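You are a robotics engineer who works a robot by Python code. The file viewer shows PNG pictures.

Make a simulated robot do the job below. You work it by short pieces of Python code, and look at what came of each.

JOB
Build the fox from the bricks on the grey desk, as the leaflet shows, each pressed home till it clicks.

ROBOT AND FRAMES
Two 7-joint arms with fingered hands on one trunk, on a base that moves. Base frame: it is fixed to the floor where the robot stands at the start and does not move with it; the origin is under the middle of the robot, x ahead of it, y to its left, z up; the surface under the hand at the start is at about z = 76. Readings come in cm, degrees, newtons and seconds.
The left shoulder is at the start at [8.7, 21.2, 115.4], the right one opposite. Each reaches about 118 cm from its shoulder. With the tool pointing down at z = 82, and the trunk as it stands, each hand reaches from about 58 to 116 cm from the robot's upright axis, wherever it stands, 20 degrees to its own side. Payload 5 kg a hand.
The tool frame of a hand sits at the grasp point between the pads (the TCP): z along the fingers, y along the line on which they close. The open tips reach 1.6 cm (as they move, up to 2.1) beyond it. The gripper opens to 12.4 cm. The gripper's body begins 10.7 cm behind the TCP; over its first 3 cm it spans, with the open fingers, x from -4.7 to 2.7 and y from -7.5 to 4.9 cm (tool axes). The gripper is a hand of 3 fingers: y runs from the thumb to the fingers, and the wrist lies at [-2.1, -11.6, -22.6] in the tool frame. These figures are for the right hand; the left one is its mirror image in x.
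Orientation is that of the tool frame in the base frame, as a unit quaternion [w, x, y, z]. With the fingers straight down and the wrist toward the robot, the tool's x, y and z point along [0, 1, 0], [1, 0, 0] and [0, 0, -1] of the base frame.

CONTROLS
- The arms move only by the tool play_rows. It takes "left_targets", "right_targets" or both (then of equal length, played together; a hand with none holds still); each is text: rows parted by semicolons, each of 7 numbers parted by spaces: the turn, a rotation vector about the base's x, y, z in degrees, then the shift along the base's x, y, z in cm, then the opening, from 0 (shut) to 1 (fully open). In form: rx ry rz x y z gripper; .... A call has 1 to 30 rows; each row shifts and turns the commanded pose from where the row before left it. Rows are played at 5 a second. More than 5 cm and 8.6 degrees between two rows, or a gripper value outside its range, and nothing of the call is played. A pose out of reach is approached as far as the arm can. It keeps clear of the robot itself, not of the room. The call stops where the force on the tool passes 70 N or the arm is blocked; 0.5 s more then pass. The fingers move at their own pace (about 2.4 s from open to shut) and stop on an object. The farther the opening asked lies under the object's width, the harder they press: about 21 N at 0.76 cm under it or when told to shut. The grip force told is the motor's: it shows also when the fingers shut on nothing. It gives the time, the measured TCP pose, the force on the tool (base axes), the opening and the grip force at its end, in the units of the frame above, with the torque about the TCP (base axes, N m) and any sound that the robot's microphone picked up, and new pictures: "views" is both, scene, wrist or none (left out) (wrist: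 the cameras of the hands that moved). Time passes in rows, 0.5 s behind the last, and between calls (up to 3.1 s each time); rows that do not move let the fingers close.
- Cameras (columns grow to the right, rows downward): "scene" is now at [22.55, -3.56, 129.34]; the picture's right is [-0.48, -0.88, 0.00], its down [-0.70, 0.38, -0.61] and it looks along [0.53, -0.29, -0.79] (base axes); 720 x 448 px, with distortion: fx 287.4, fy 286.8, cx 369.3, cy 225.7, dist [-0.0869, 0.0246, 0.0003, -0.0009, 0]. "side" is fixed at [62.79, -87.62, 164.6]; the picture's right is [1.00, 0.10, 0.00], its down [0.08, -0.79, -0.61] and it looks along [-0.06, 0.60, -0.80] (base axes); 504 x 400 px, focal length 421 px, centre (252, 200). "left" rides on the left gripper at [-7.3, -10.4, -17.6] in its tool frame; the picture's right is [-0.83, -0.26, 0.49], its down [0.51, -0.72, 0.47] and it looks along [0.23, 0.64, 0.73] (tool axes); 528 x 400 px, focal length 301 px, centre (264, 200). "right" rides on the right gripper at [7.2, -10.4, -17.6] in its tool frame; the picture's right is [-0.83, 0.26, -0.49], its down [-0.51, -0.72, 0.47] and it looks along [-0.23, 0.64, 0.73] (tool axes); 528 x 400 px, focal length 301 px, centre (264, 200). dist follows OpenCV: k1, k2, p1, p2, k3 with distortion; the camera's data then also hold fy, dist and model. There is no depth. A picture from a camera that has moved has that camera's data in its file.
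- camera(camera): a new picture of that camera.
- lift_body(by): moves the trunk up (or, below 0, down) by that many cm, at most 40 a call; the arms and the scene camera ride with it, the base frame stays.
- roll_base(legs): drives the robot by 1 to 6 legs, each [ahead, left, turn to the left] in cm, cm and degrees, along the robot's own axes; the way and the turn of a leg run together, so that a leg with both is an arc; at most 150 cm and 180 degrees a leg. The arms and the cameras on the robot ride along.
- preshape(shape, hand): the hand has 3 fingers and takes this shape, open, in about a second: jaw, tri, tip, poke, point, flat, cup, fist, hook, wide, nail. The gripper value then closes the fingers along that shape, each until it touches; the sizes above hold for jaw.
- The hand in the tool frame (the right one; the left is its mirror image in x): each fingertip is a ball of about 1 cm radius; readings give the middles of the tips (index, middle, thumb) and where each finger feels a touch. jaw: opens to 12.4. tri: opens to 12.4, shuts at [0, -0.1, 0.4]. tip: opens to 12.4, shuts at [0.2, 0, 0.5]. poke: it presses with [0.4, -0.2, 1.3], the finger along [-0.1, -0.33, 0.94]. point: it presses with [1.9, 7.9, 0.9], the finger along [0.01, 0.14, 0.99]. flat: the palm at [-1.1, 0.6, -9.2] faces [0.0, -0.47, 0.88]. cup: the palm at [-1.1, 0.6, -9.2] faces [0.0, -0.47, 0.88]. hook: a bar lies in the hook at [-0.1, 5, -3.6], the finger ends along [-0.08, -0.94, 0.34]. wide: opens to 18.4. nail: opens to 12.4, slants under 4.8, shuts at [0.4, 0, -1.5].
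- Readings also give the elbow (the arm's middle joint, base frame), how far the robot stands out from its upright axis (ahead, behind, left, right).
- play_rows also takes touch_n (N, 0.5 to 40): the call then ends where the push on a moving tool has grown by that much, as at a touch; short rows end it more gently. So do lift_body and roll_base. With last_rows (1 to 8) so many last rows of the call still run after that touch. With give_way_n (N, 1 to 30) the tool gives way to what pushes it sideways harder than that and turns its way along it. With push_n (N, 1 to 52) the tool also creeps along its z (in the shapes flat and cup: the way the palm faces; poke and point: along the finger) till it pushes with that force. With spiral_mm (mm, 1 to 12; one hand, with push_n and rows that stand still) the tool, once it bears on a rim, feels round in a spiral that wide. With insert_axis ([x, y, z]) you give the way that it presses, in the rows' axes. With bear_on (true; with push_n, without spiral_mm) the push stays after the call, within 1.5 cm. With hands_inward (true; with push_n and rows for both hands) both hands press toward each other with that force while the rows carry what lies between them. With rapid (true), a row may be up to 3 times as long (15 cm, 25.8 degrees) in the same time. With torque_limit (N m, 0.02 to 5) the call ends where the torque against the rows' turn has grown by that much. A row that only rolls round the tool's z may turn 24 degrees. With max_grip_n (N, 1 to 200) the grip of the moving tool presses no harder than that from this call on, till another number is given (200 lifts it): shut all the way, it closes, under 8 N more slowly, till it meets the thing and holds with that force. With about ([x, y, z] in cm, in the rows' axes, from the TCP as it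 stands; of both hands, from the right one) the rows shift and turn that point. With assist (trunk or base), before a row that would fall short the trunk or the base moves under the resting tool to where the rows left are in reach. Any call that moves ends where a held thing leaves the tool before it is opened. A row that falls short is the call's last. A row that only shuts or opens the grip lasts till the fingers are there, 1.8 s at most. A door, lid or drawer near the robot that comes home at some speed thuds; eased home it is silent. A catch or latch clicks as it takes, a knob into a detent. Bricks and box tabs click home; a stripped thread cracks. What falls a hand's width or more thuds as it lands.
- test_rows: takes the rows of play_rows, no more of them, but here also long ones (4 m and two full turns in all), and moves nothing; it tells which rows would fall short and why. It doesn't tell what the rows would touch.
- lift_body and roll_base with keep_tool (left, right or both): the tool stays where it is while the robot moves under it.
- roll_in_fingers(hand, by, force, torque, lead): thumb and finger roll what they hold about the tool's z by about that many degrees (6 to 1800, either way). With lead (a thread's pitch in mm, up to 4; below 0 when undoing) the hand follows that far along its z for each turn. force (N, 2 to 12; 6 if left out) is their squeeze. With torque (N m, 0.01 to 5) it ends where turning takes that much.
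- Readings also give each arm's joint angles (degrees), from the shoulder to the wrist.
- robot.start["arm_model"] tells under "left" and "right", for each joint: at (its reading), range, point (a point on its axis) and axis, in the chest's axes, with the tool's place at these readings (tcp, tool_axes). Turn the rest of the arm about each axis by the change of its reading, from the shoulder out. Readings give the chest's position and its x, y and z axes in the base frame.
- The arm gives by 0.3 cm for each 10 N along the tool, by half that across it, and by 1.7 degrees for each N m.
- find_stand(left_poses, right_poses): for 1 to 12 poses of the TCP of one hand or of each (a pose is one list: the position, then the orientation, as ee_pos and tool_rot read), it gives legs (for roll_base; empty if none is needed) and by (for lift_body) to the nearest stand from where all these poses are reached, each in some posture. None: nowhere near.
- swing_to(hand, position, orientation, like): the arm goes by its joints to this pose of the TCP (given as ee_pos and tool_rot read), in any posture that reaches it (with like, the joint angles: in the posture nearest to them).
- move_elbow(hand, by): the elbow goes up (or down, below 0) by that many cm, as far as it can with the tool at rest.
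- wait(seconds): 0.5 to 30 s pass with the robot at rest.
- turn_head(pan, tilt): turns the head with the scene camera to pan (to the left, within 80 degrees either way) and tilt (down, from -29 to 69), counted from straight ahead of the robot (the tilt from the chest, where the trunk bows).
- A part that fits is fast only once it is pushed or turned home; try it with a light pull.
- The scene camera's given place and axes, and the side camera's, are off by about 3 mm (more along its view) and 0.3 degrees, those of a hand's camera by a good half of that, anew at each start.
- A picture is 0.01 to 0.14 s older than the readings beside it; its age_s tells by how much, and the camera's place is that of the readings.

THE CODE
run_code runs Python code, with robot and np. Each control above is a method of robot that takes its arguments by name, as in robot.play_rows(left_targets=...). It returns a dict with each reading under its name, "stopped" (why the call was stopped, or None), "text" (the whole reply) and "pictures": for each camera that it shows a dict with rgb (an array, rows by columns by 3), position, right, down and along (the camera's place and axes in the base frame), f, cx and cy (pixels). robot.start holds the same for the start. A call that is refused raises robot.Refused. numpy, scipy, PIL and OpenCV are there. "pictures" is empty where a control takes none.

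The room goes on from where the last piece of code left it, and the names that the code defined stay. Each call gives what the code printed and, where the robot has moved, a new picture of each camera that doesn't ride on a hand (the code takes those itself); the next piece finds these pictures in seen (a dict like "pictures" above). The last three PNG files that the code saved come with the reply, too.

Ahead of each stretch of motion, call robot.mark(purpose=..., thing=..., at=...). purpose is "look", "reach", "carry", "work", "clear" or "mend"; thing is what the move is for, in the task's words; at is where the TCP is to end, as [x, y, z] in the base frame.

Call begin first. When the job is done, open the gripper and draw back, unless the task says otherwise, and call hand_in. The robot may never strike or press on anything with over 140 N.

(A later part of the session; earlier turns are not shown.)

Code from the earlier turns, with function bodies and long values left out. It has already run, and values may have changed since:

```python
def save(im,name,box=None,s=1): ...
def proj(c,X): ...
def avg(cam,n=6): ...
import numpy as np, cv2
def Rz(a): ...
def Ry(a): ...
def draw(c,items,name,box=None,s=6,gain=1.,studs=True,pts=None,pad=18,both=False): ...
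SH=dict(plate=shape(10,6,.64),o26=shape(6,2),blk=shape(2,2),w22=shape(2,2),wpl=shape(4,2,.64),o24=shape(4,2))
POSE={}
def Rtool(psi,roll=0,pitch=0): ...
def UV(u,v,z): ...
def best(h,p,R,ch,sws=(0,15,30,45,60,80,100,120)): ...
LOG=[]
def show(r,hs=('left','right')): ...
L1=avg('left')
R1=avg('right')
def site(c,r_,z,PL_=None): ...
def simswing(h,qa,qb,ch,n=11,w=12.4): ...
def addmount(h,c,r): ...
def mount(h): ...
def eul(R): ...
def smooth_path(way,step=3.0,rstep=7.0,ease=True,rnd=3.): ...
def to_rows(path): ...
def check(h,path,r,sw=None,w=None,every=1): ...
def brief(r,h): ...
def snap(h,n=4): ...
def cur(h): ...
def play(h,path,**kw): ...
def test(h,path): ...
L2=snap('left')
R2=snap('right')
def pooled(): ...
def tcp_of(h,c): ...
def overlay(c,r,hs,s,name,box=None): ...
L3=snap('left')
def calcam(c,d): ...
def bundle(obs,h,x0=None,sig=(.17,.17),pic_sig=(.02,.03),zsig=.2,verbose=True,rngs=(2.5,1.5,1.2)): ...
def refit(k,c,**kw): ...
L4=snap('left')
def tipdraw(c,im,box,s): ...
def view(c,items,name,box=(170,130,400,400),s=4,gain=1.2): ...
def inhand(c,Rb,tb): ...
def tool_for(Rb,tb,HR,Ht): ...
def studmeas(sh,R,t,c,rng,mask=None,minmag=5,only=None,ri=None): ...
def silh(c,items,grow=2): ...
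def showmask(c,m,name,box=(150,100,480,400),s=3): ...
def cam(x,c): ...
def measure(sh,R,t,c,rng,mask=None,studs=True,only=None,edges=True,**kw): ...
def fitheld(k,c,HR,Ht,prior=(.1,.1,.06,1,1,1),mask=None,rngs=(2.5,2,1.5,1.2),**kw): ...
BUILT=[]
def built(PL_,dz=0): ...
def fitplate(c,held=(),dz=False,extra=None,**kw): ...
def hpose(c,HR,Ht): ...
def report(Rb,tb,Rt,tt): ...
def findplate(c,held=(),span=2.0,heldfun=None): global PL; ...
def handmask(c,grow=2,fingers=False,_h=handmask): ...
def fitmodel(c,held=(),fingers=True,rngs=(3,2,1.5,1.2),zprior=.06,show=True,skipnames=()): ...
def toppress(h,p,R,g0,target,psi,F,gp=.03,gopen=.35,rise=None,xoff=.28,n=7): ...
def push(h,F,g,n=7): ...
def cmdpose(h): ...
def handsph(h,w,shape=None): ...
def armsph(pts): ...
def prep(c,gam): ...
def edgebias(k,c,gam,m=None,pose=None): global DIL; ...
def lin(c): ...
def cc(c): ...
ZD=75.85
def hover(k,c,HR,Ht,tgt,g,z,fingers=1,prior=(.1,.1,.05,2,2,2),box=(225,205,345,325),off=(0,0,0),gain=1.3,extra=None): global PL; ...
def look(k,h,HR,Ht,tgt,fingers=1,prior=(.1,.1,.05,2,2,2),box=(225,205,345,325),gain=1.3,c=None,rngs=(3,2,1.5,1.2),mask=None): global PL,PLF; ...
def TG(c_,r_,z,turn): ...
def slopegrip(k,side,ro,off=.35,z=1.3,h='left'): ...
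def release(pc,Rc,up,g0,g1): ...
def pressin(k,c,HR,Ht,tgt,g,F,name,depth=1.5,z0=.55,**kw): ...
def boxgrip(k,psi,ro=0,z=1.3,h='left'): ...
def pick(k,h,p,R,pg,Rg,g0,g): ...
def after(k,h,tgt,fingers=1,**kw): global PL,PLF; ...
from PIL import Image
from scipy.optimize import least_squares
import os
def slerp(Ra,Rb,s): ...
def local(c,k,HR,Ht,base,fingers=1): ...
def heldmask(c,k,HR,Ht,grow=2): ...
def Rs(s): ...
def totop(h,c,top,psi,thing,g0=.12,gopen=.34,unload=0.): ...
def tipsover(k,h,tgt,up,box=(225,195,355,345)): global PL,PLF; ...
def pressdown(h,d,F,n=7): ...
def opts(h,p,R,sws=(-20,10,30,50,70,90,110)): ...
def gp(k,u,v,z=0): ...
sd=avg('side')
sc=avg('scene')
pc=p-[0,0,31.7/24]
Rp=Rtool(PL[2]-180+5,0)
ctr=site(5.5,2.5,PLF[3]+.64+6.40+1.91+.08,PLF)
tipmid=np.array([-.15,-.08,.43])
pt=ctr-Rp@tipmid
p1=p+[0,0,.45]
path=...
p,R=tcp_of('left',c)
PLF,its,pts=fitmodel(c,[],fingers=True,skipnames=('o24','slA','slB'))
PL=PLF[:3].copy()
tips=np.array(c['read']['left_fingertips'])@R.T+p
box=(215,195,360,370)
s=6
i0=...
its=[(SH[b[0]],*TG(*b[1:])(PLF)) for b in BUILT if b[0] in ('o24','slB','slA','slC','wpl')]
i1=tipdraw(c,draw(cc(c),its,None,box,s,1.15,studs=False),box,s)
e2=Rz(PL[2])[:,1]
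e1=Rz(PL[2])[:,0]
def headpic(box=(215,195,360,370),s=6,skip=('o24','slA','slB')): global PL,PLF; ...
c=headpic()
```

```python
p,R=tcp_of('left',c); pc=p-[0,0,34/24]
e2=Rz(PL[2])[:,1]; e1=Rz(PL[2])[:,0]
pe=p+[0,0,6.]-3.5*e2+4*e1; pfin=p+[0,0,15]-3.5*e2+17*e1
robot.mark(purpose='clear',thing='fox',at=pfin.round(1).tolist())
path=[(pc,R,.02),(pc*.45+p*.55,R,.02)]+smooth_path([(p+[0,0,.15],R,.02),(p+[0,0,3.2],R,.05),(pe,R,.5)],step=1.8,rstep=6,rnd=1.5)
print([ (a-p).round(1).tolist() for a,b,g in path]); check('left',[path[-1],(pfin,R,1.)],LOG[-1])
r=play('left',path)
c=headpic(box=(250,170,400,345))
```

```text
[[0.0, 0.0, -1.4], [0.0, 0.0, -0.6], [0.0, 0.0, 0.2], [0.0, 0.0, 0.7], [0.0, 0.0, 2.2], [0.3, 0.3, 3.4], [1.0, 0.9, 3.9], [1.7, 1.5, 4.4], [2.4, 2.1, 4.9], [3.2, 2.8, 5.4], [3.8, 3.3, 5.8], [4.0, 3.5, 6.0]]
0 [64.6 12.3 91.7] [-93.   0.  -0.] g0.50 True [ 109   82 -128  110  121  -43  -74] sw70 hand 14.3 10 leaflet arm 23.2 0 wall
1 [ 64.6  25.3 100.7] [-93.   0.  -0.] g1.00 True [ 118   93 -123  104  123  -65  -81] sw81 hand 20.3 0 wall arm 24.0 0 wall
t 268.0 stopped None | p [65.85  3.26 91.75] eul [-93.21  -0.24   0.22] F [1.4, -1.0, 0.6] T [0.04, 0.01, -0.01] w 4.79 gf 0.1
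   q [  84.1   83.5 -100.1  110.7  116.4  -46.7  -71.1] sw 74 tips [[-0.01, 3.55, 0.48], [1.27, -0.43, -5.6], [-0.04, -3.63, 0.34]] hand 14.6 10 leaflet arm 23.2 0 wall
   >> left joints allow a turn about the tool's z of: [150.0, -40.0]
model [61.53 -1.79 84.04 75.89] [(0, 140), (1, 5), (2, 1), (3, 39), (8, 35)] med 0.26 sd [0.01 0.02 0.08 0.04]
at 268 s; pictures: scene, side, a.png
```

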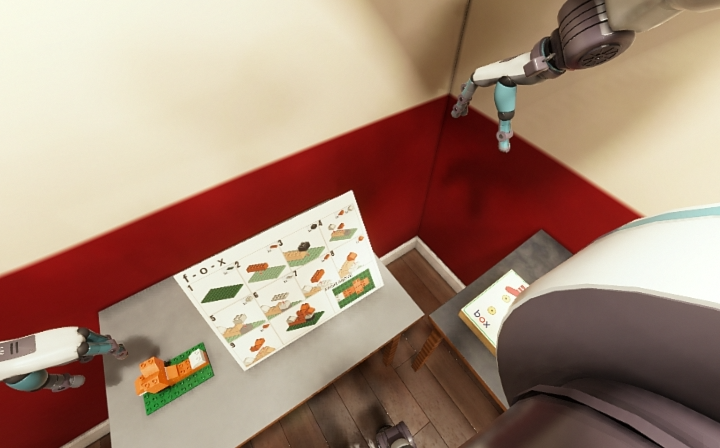

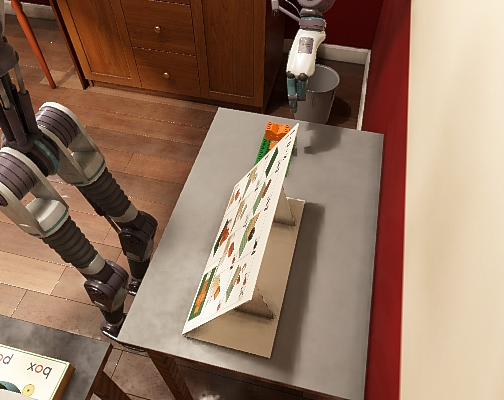

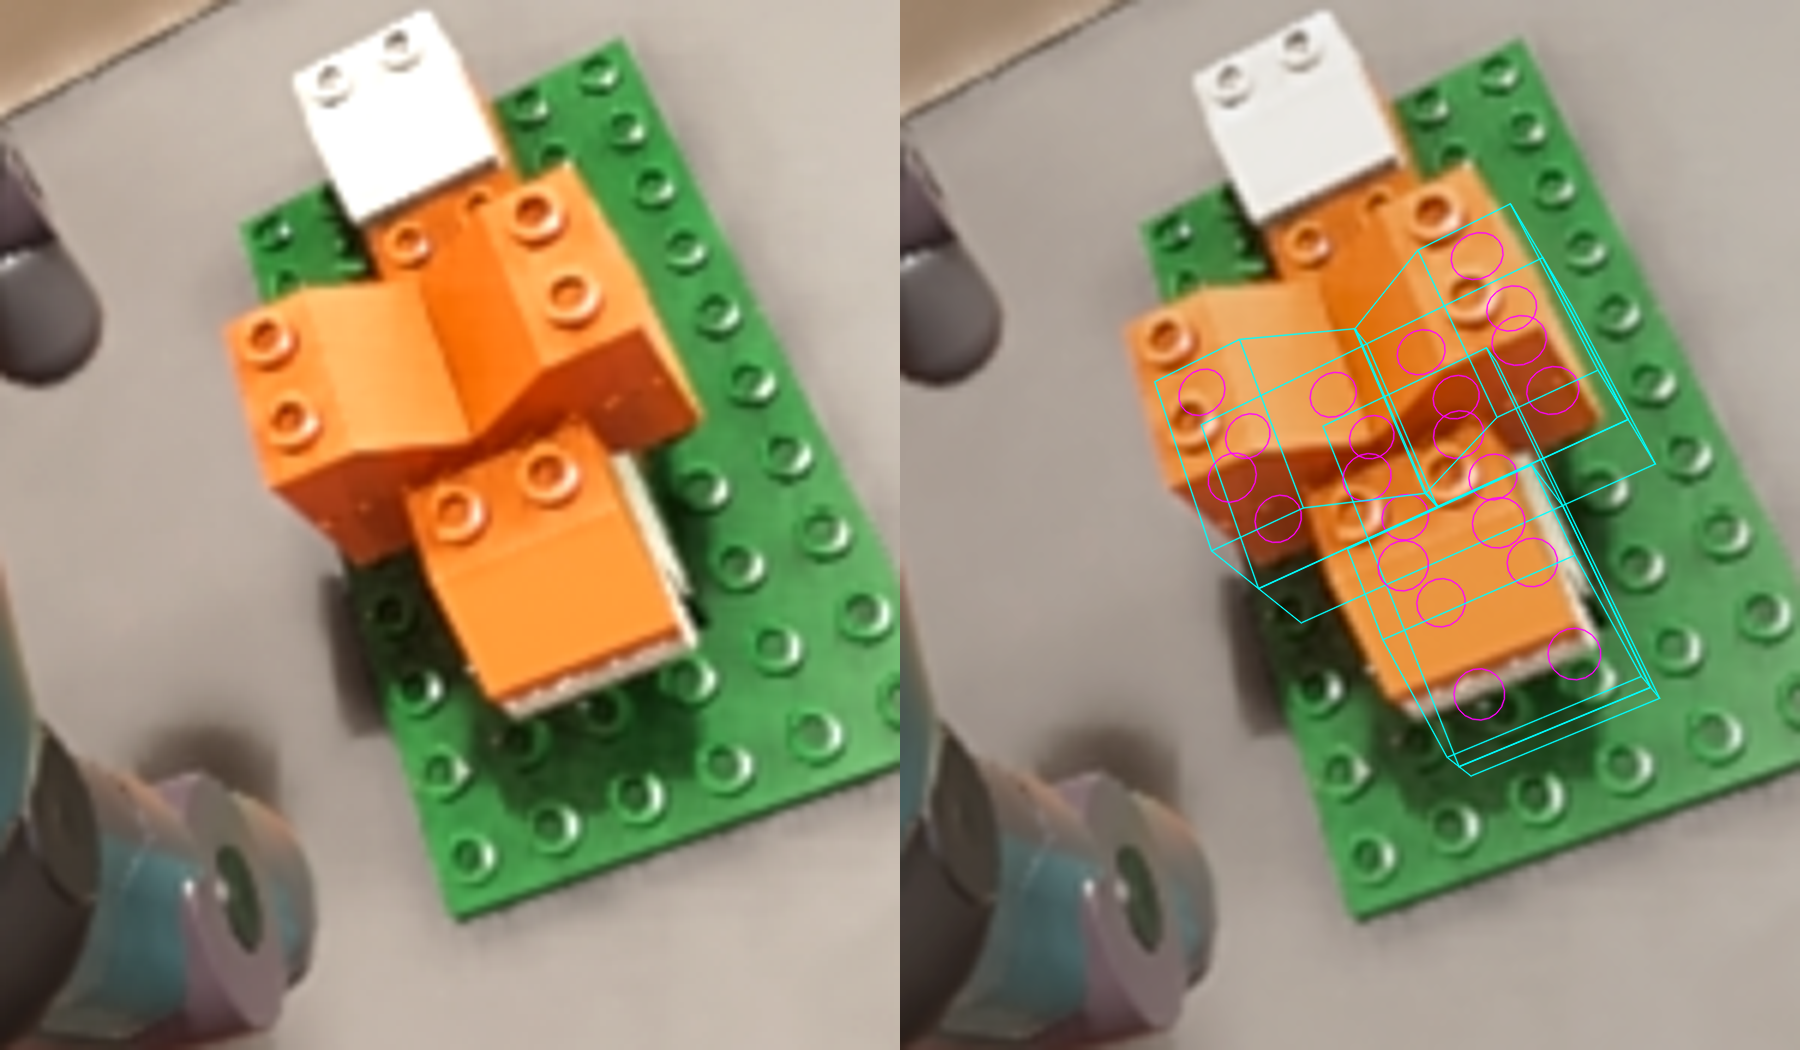

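```python
print(LOG[-1].get('heard'), LOG[-1]['text'][-120:])
k=cc(c)
# start from the plate's corners
def gpz(u,v,z): return gp(k,u,v,z)
cs=[gpz(250+623/6,170+38/6,ZD+.64),gpz(250+240/6,170+225/6,ZD+.64),gpz(250+450/6,170+912/6,ZD+.64)]
d=cs[2]-cs[1]; yaw=np.degrees(np.arctan2(d[1],d[0])); ctr=(cs[0]+cs[2])/2; print(ctr,yaw)
PL=np.r_[ctr[:2],yaw]
for i in range(2):
    PLF,its,pts=fitmodel(c,[],fingers=True,rngs=(4,3,2,1.5,1.2)); PL=PLF[:3].copy()
box=(270,165,410,335); s=6
i0=np.array(Image.fromarray(np.clip(c['rgb']*1.1,0,255).astype(np.uint8)).crop(box).resize(((box[2]-box[0])*s,(box[3]-box[1])*s),Image.BICUBIC))
its=[(SH[b[0]],*TG(*b[1:])(PLF)) for b in BUILT if b[0] in ('o24','slB','slA','slC','wpl','wsl')]
save(np.hstack([i0,draw(k,its,None,box,s,1.1,studs=False)]),'a.png')
print('start',POSE['plate'],'now',PL)
```

```text
None chest axes: [[0.9521, -0.2409, -0.1884], [0.2453, 0.9695, 0.0], [0.1826, -0.0462, 0.9821]]
head pan, tilt: [-28.5, 52.6]
[61.64 -2.94 76.49] 81.95990321342035
model [61.67 -2.96 81.89 75.89] [(0, 395), (1, 4), (2, 1), (3, 45), (5, 1), (7, 5), (8, 79), (9, 74), (10, 70)] med 0.14 sd [0.   0.01 0.04 0.02]
model [61.67 -2.96 81.89 75.89] [(0, 395), (1, 4), (2, 1), (3, 45), (5, 1), (7, 5), (8, 79), (9, 74), (10, 70)] med 0.14 sd [0.   0.01 0.04 0.02]
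start [61.38 -2.6  82.83] now [61.67 -2.96 81.89]
at 268 s; pictures: a.png
```

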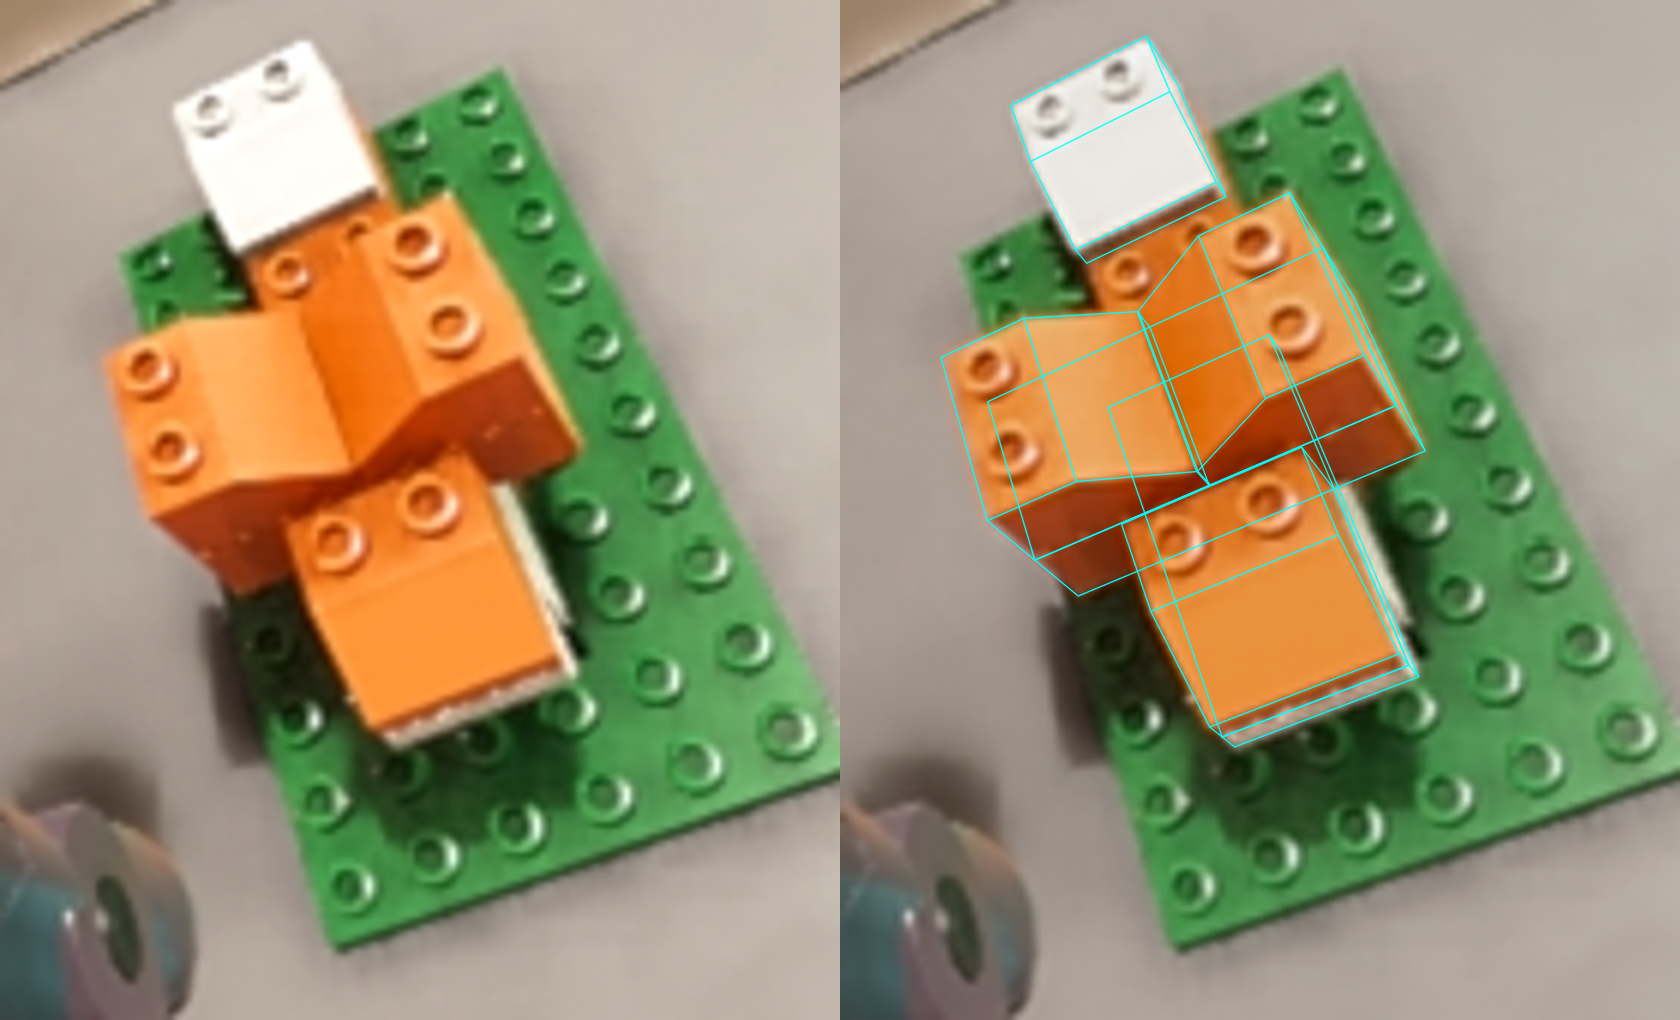

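```python
for b in BUILT:
    if b[0] not in ('wsl','slC','slA','slB'): continue
    Rb,tb=TG(*b[1:])(PLF); S=SH[b[0]]
    others=[(SH[x[0]],*TG(*x[1:])(PLF)) for x in BUILT if x[3]>b[3]]
    m=handmask(c,fingers=True).astype(bool)|(silh(k,others,2).astype(bool) if others else False)
    mm=measure(S,Rb,tb,k,1.5,m.astype(np.uint8),skip=lambda a,b_:a[2]<.7 or b_[2]<.7)
    X,U,N,w=[np.array([q[j] for q in mm]) for j in range(4)]
    o=least_squares(lambda z:((proj(k,X@Rb.T+tb+[0,0,z[0]])-U)*N).sum(1)*w,[0.],loss='cauchy',f_scale=.3)
    print(b[0],'height off %.3f'%o.x[0],len(X),'med %.2f'%np.median(abs(o.fun)))
print([f for f in os.listdir('.')])
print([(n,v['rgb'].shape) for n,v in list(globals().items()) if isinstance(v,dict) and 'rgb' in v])
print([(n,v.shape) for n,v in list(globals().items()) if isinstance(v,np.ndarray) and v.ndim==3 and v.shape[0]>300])
sc=avg('scene')
Image.fromarray(np.clip(sc['rgb'],0,255).astype(np.uint8)).crop((120,180,400,425)).resize((1680,1470),Image.LANCZOS).save('b.png')
```

```text
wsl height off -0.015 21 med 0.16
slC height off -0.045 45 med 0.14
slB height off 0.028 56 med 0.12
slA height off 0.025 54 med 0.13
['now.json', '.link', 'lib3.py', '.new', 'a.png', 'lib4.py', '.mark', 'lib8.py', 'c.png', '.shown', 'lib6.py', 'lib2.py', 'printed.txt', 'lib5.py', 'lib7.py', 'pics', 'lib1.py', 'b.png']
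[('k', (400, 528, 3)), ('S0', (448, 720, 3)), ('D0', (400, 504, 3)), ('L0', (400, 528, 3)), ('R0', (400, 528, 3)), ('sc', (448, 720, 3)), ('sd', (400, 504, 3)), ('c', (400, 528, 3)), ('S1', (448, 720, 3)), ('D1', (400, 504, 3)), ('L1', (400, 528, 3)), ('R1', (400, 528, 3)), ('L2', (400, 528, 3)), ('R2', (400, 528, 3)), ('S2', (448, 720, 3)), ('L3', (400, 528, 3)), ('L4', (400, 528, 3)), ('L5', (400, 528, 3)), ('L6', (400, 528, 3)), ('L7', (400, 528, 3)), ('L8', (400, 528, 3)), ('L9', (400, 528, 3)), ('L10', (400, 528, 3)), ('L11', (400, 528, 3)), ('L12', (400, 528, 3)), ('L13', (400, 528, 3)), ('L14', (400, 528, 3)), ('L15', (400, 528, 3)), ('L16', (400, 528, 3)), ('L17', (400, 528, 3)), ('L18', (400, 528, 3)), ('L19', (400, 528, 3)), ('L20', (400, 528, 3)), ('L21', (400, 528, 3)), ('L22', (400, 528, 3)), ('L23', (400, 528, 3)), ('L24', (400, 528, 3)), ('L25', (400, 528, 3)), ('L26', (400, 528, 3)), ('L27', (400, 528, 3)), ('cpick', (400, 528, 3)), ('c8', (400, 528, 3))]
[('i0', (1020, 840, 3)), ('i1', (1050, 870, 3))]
at 268 s; pictures: b.png
```

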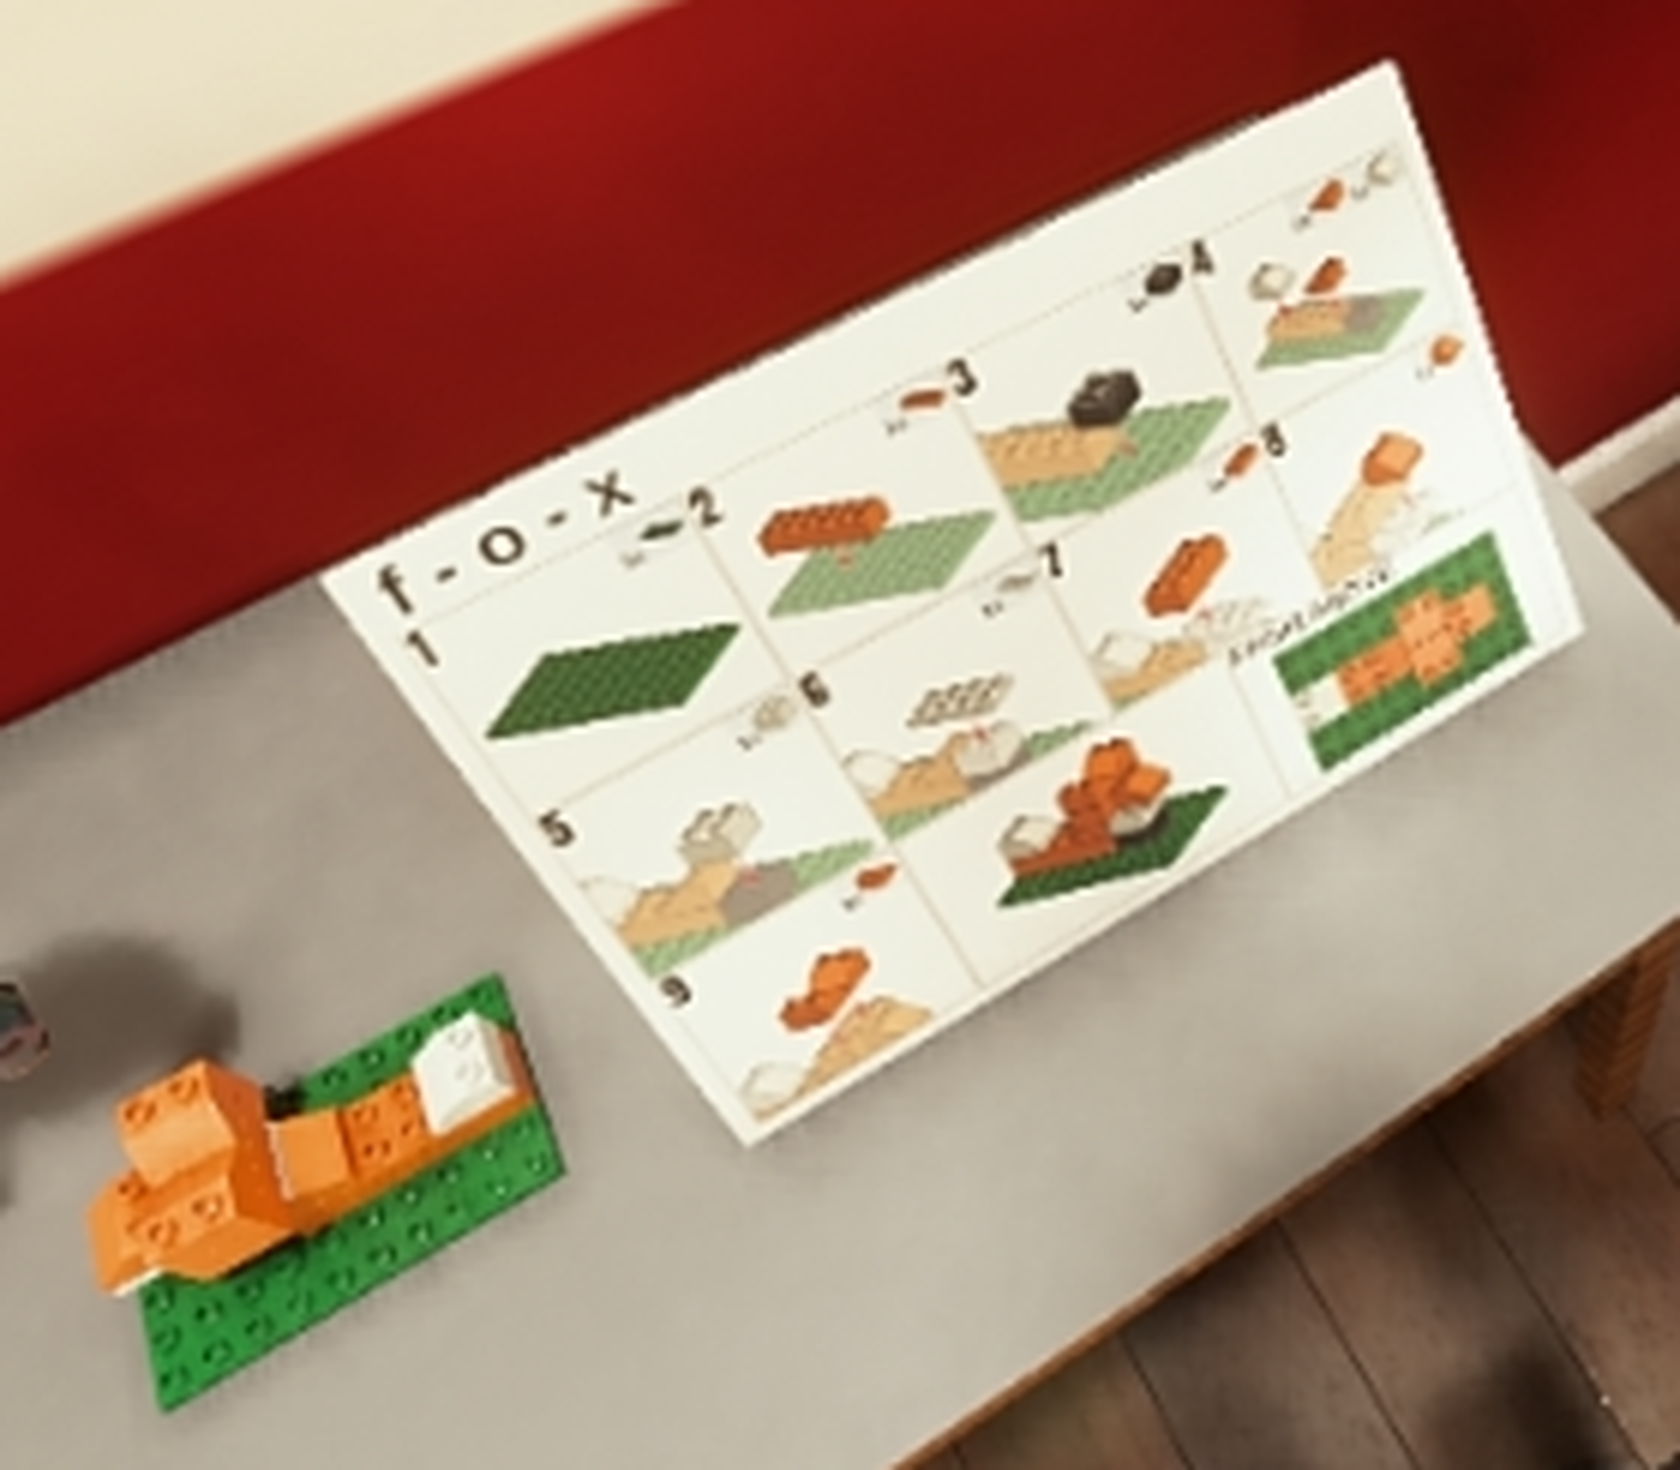

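```python
ims=[L1,R1,L2,R2,L3,L4]
T=np.vstack([np.hstack([np.clip(x['rgb'],0,255).astype(np.uint8) for x in ims[i:i+3]]) for i in (0,3)])
Image.fromarray(T).save('a.png')
```

```text
at 268 s; pictures: a.png
```

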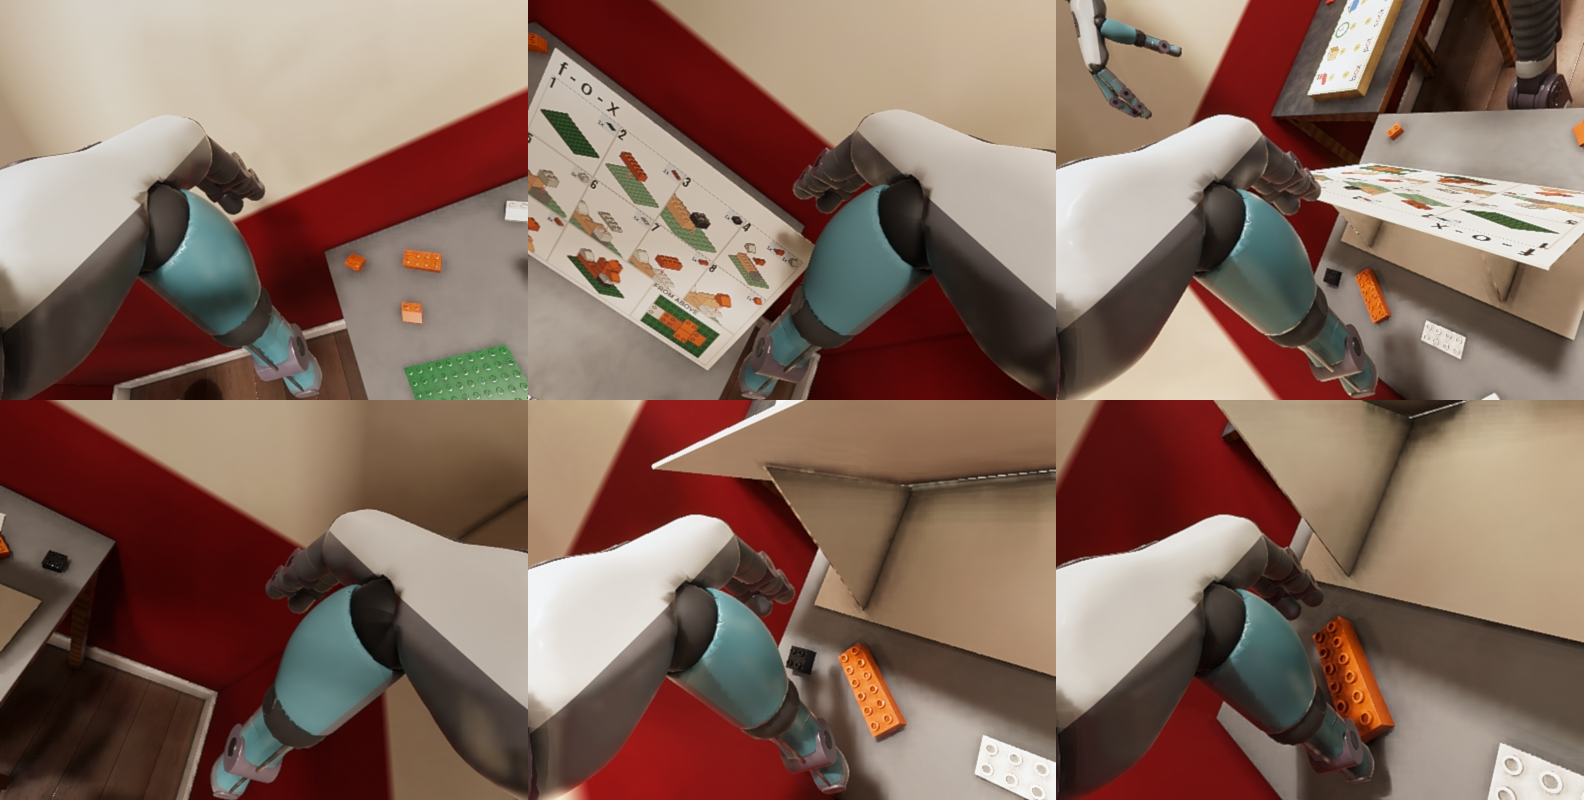

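```python
im=Image.fromarray(np.clip(R1['rgb']*1.25,0,255).astype(np.uint8)).crop((10,200,230,400)).resize((1760,1600),Image.BICUBIC).rotate(36,Image.BICUBIC).crop((0,400,1760,1300)); im.save('a.png')
```

```text
at 268 s; pictures: a.png
```

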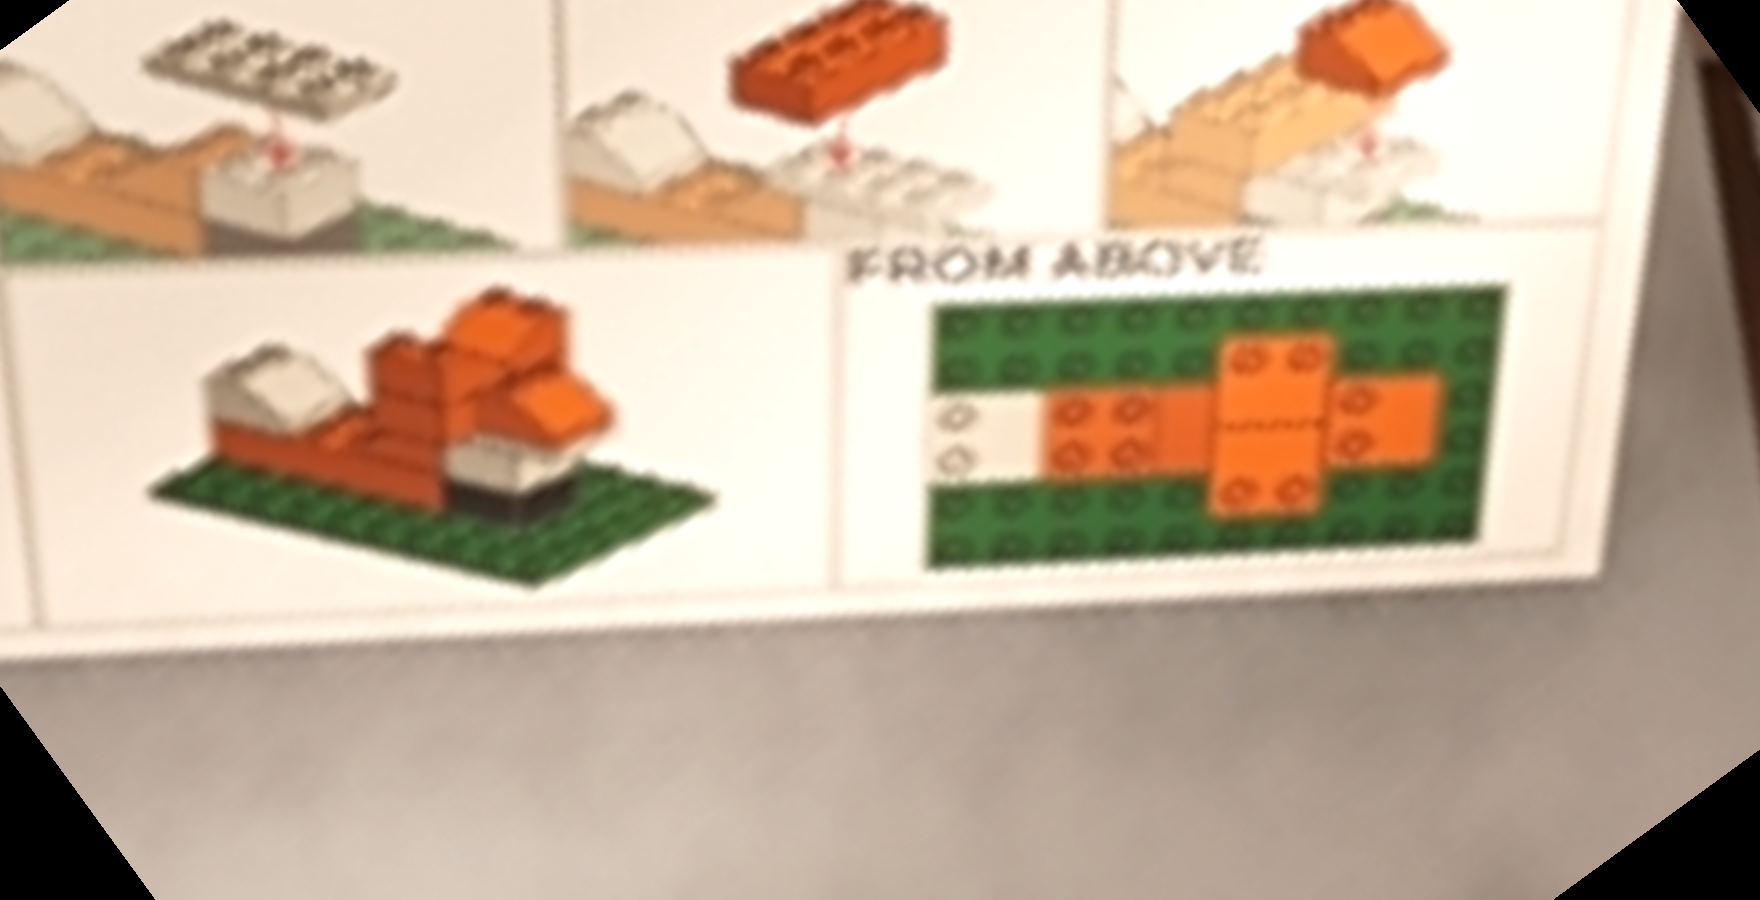

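```python
p,R=cur('left'); pfin=np.array([63.,16.,100.])
robot.mark(purpose='clear',thing='fox',at=pfin.tolist())
path=smooth_path([(p,R,.5),(pfin,R,1.)],step=2.4,rstep=6)
check('left',path[-1:],LOG[-1]); r=play('left',path)
c=snap('left',n=6)
PLF,its,pts=fitmodel(c,[],fingers=True)
Image.fromarray(np.clip(c['rgb'],0,255).astype(np.uint8)).resize((1320,1000),Image.LANCZOS).save('a.png')
print([ (L['t'],L.get('heard')) for L in LOG if L.get('heard')])
```

```text
0 [ 60.1  24.7 100. ] [-93.  -0.   0.] g1.00 True [ 72  97 -82 110 126 -59 -83] sw74 hand 24.7 0 wall arm 28.2 0 wall
t 270.8 stopped None | p [62.94 15.97 99.79] eul [-93.21  -0.12   0.23] F [0.5, 0.0, 1.0] T [-0.02, 0.04, 0.02] w 11.8 gf 0.1
   q [ 90.5  97.5 -98.4 109.9 123.3 -61.4 -81.4] sw 77 tips [[-0.01, 7.06, 0.31], [1.27, -0.43, -5.6], [-0.02, -7.12, 0.22]] hand 24.7 0 wall arm 28.4 0 wall
   >> left joints allow a turn about the tool's z of: [130.0, -200.0]
model [61.58 -2.83 81.81 75.94] [(0, 166), (1, 2), (2, 2), (3, 24), (5, 2), (7, 6), (8, 29), (9, 32), (10, 29)] med 0.16 sd [0.01 0.02 0.09 0.04]
[(57.6, 'click'), (82.3, 'click'), (108.9, 'click'), (122.9, 'click'), (135.7, 'click'), (179.5, 'click'), (201.0, 'click'), (222.3, 'click'), (239.5, 'click'), (261.2, 'click, pop'), (265.3, 'click')]
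at 271 s; pictures: scene, side, a.png
```

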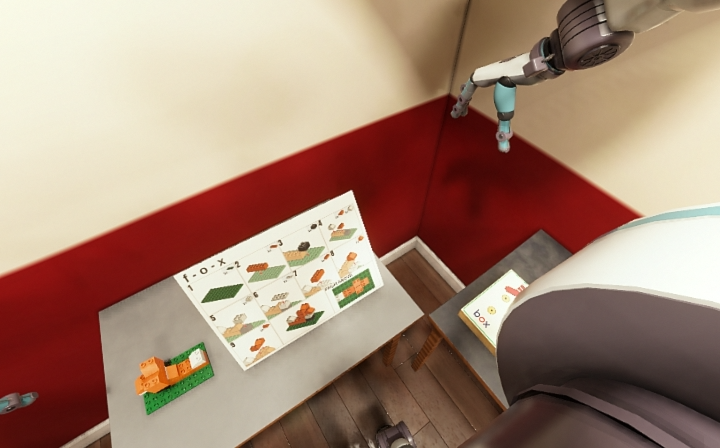

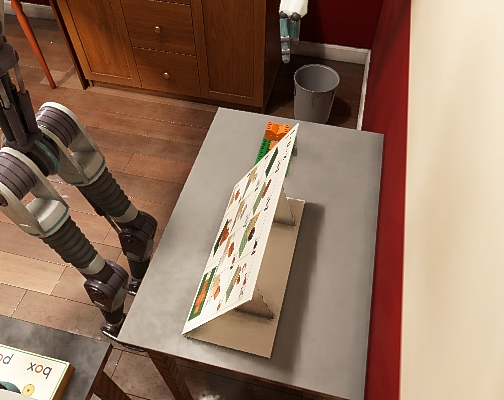

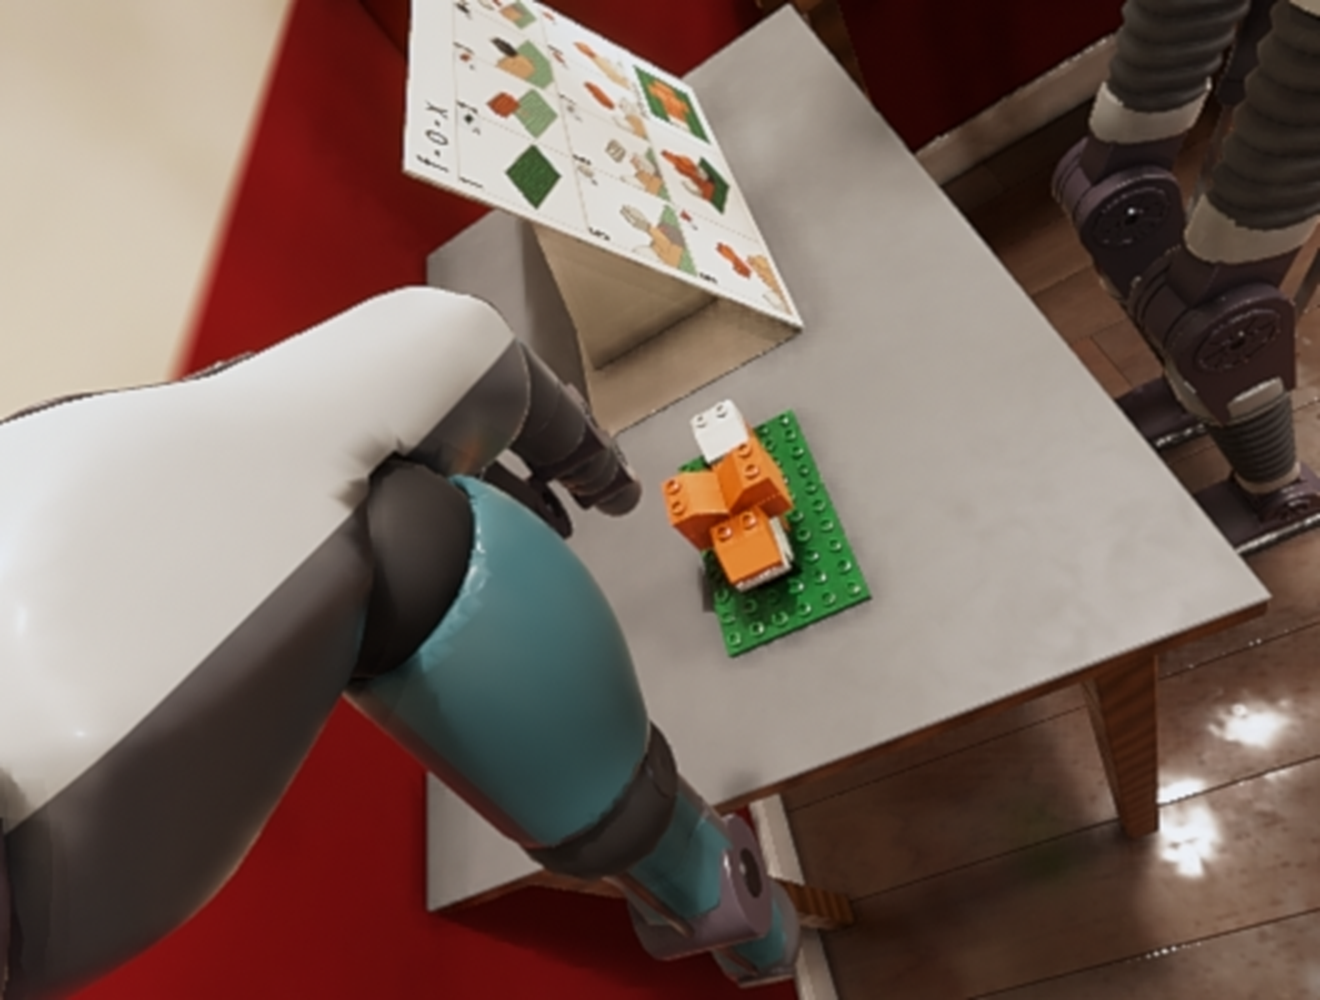

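Request:
hand_in()

```text
Handed in.
```

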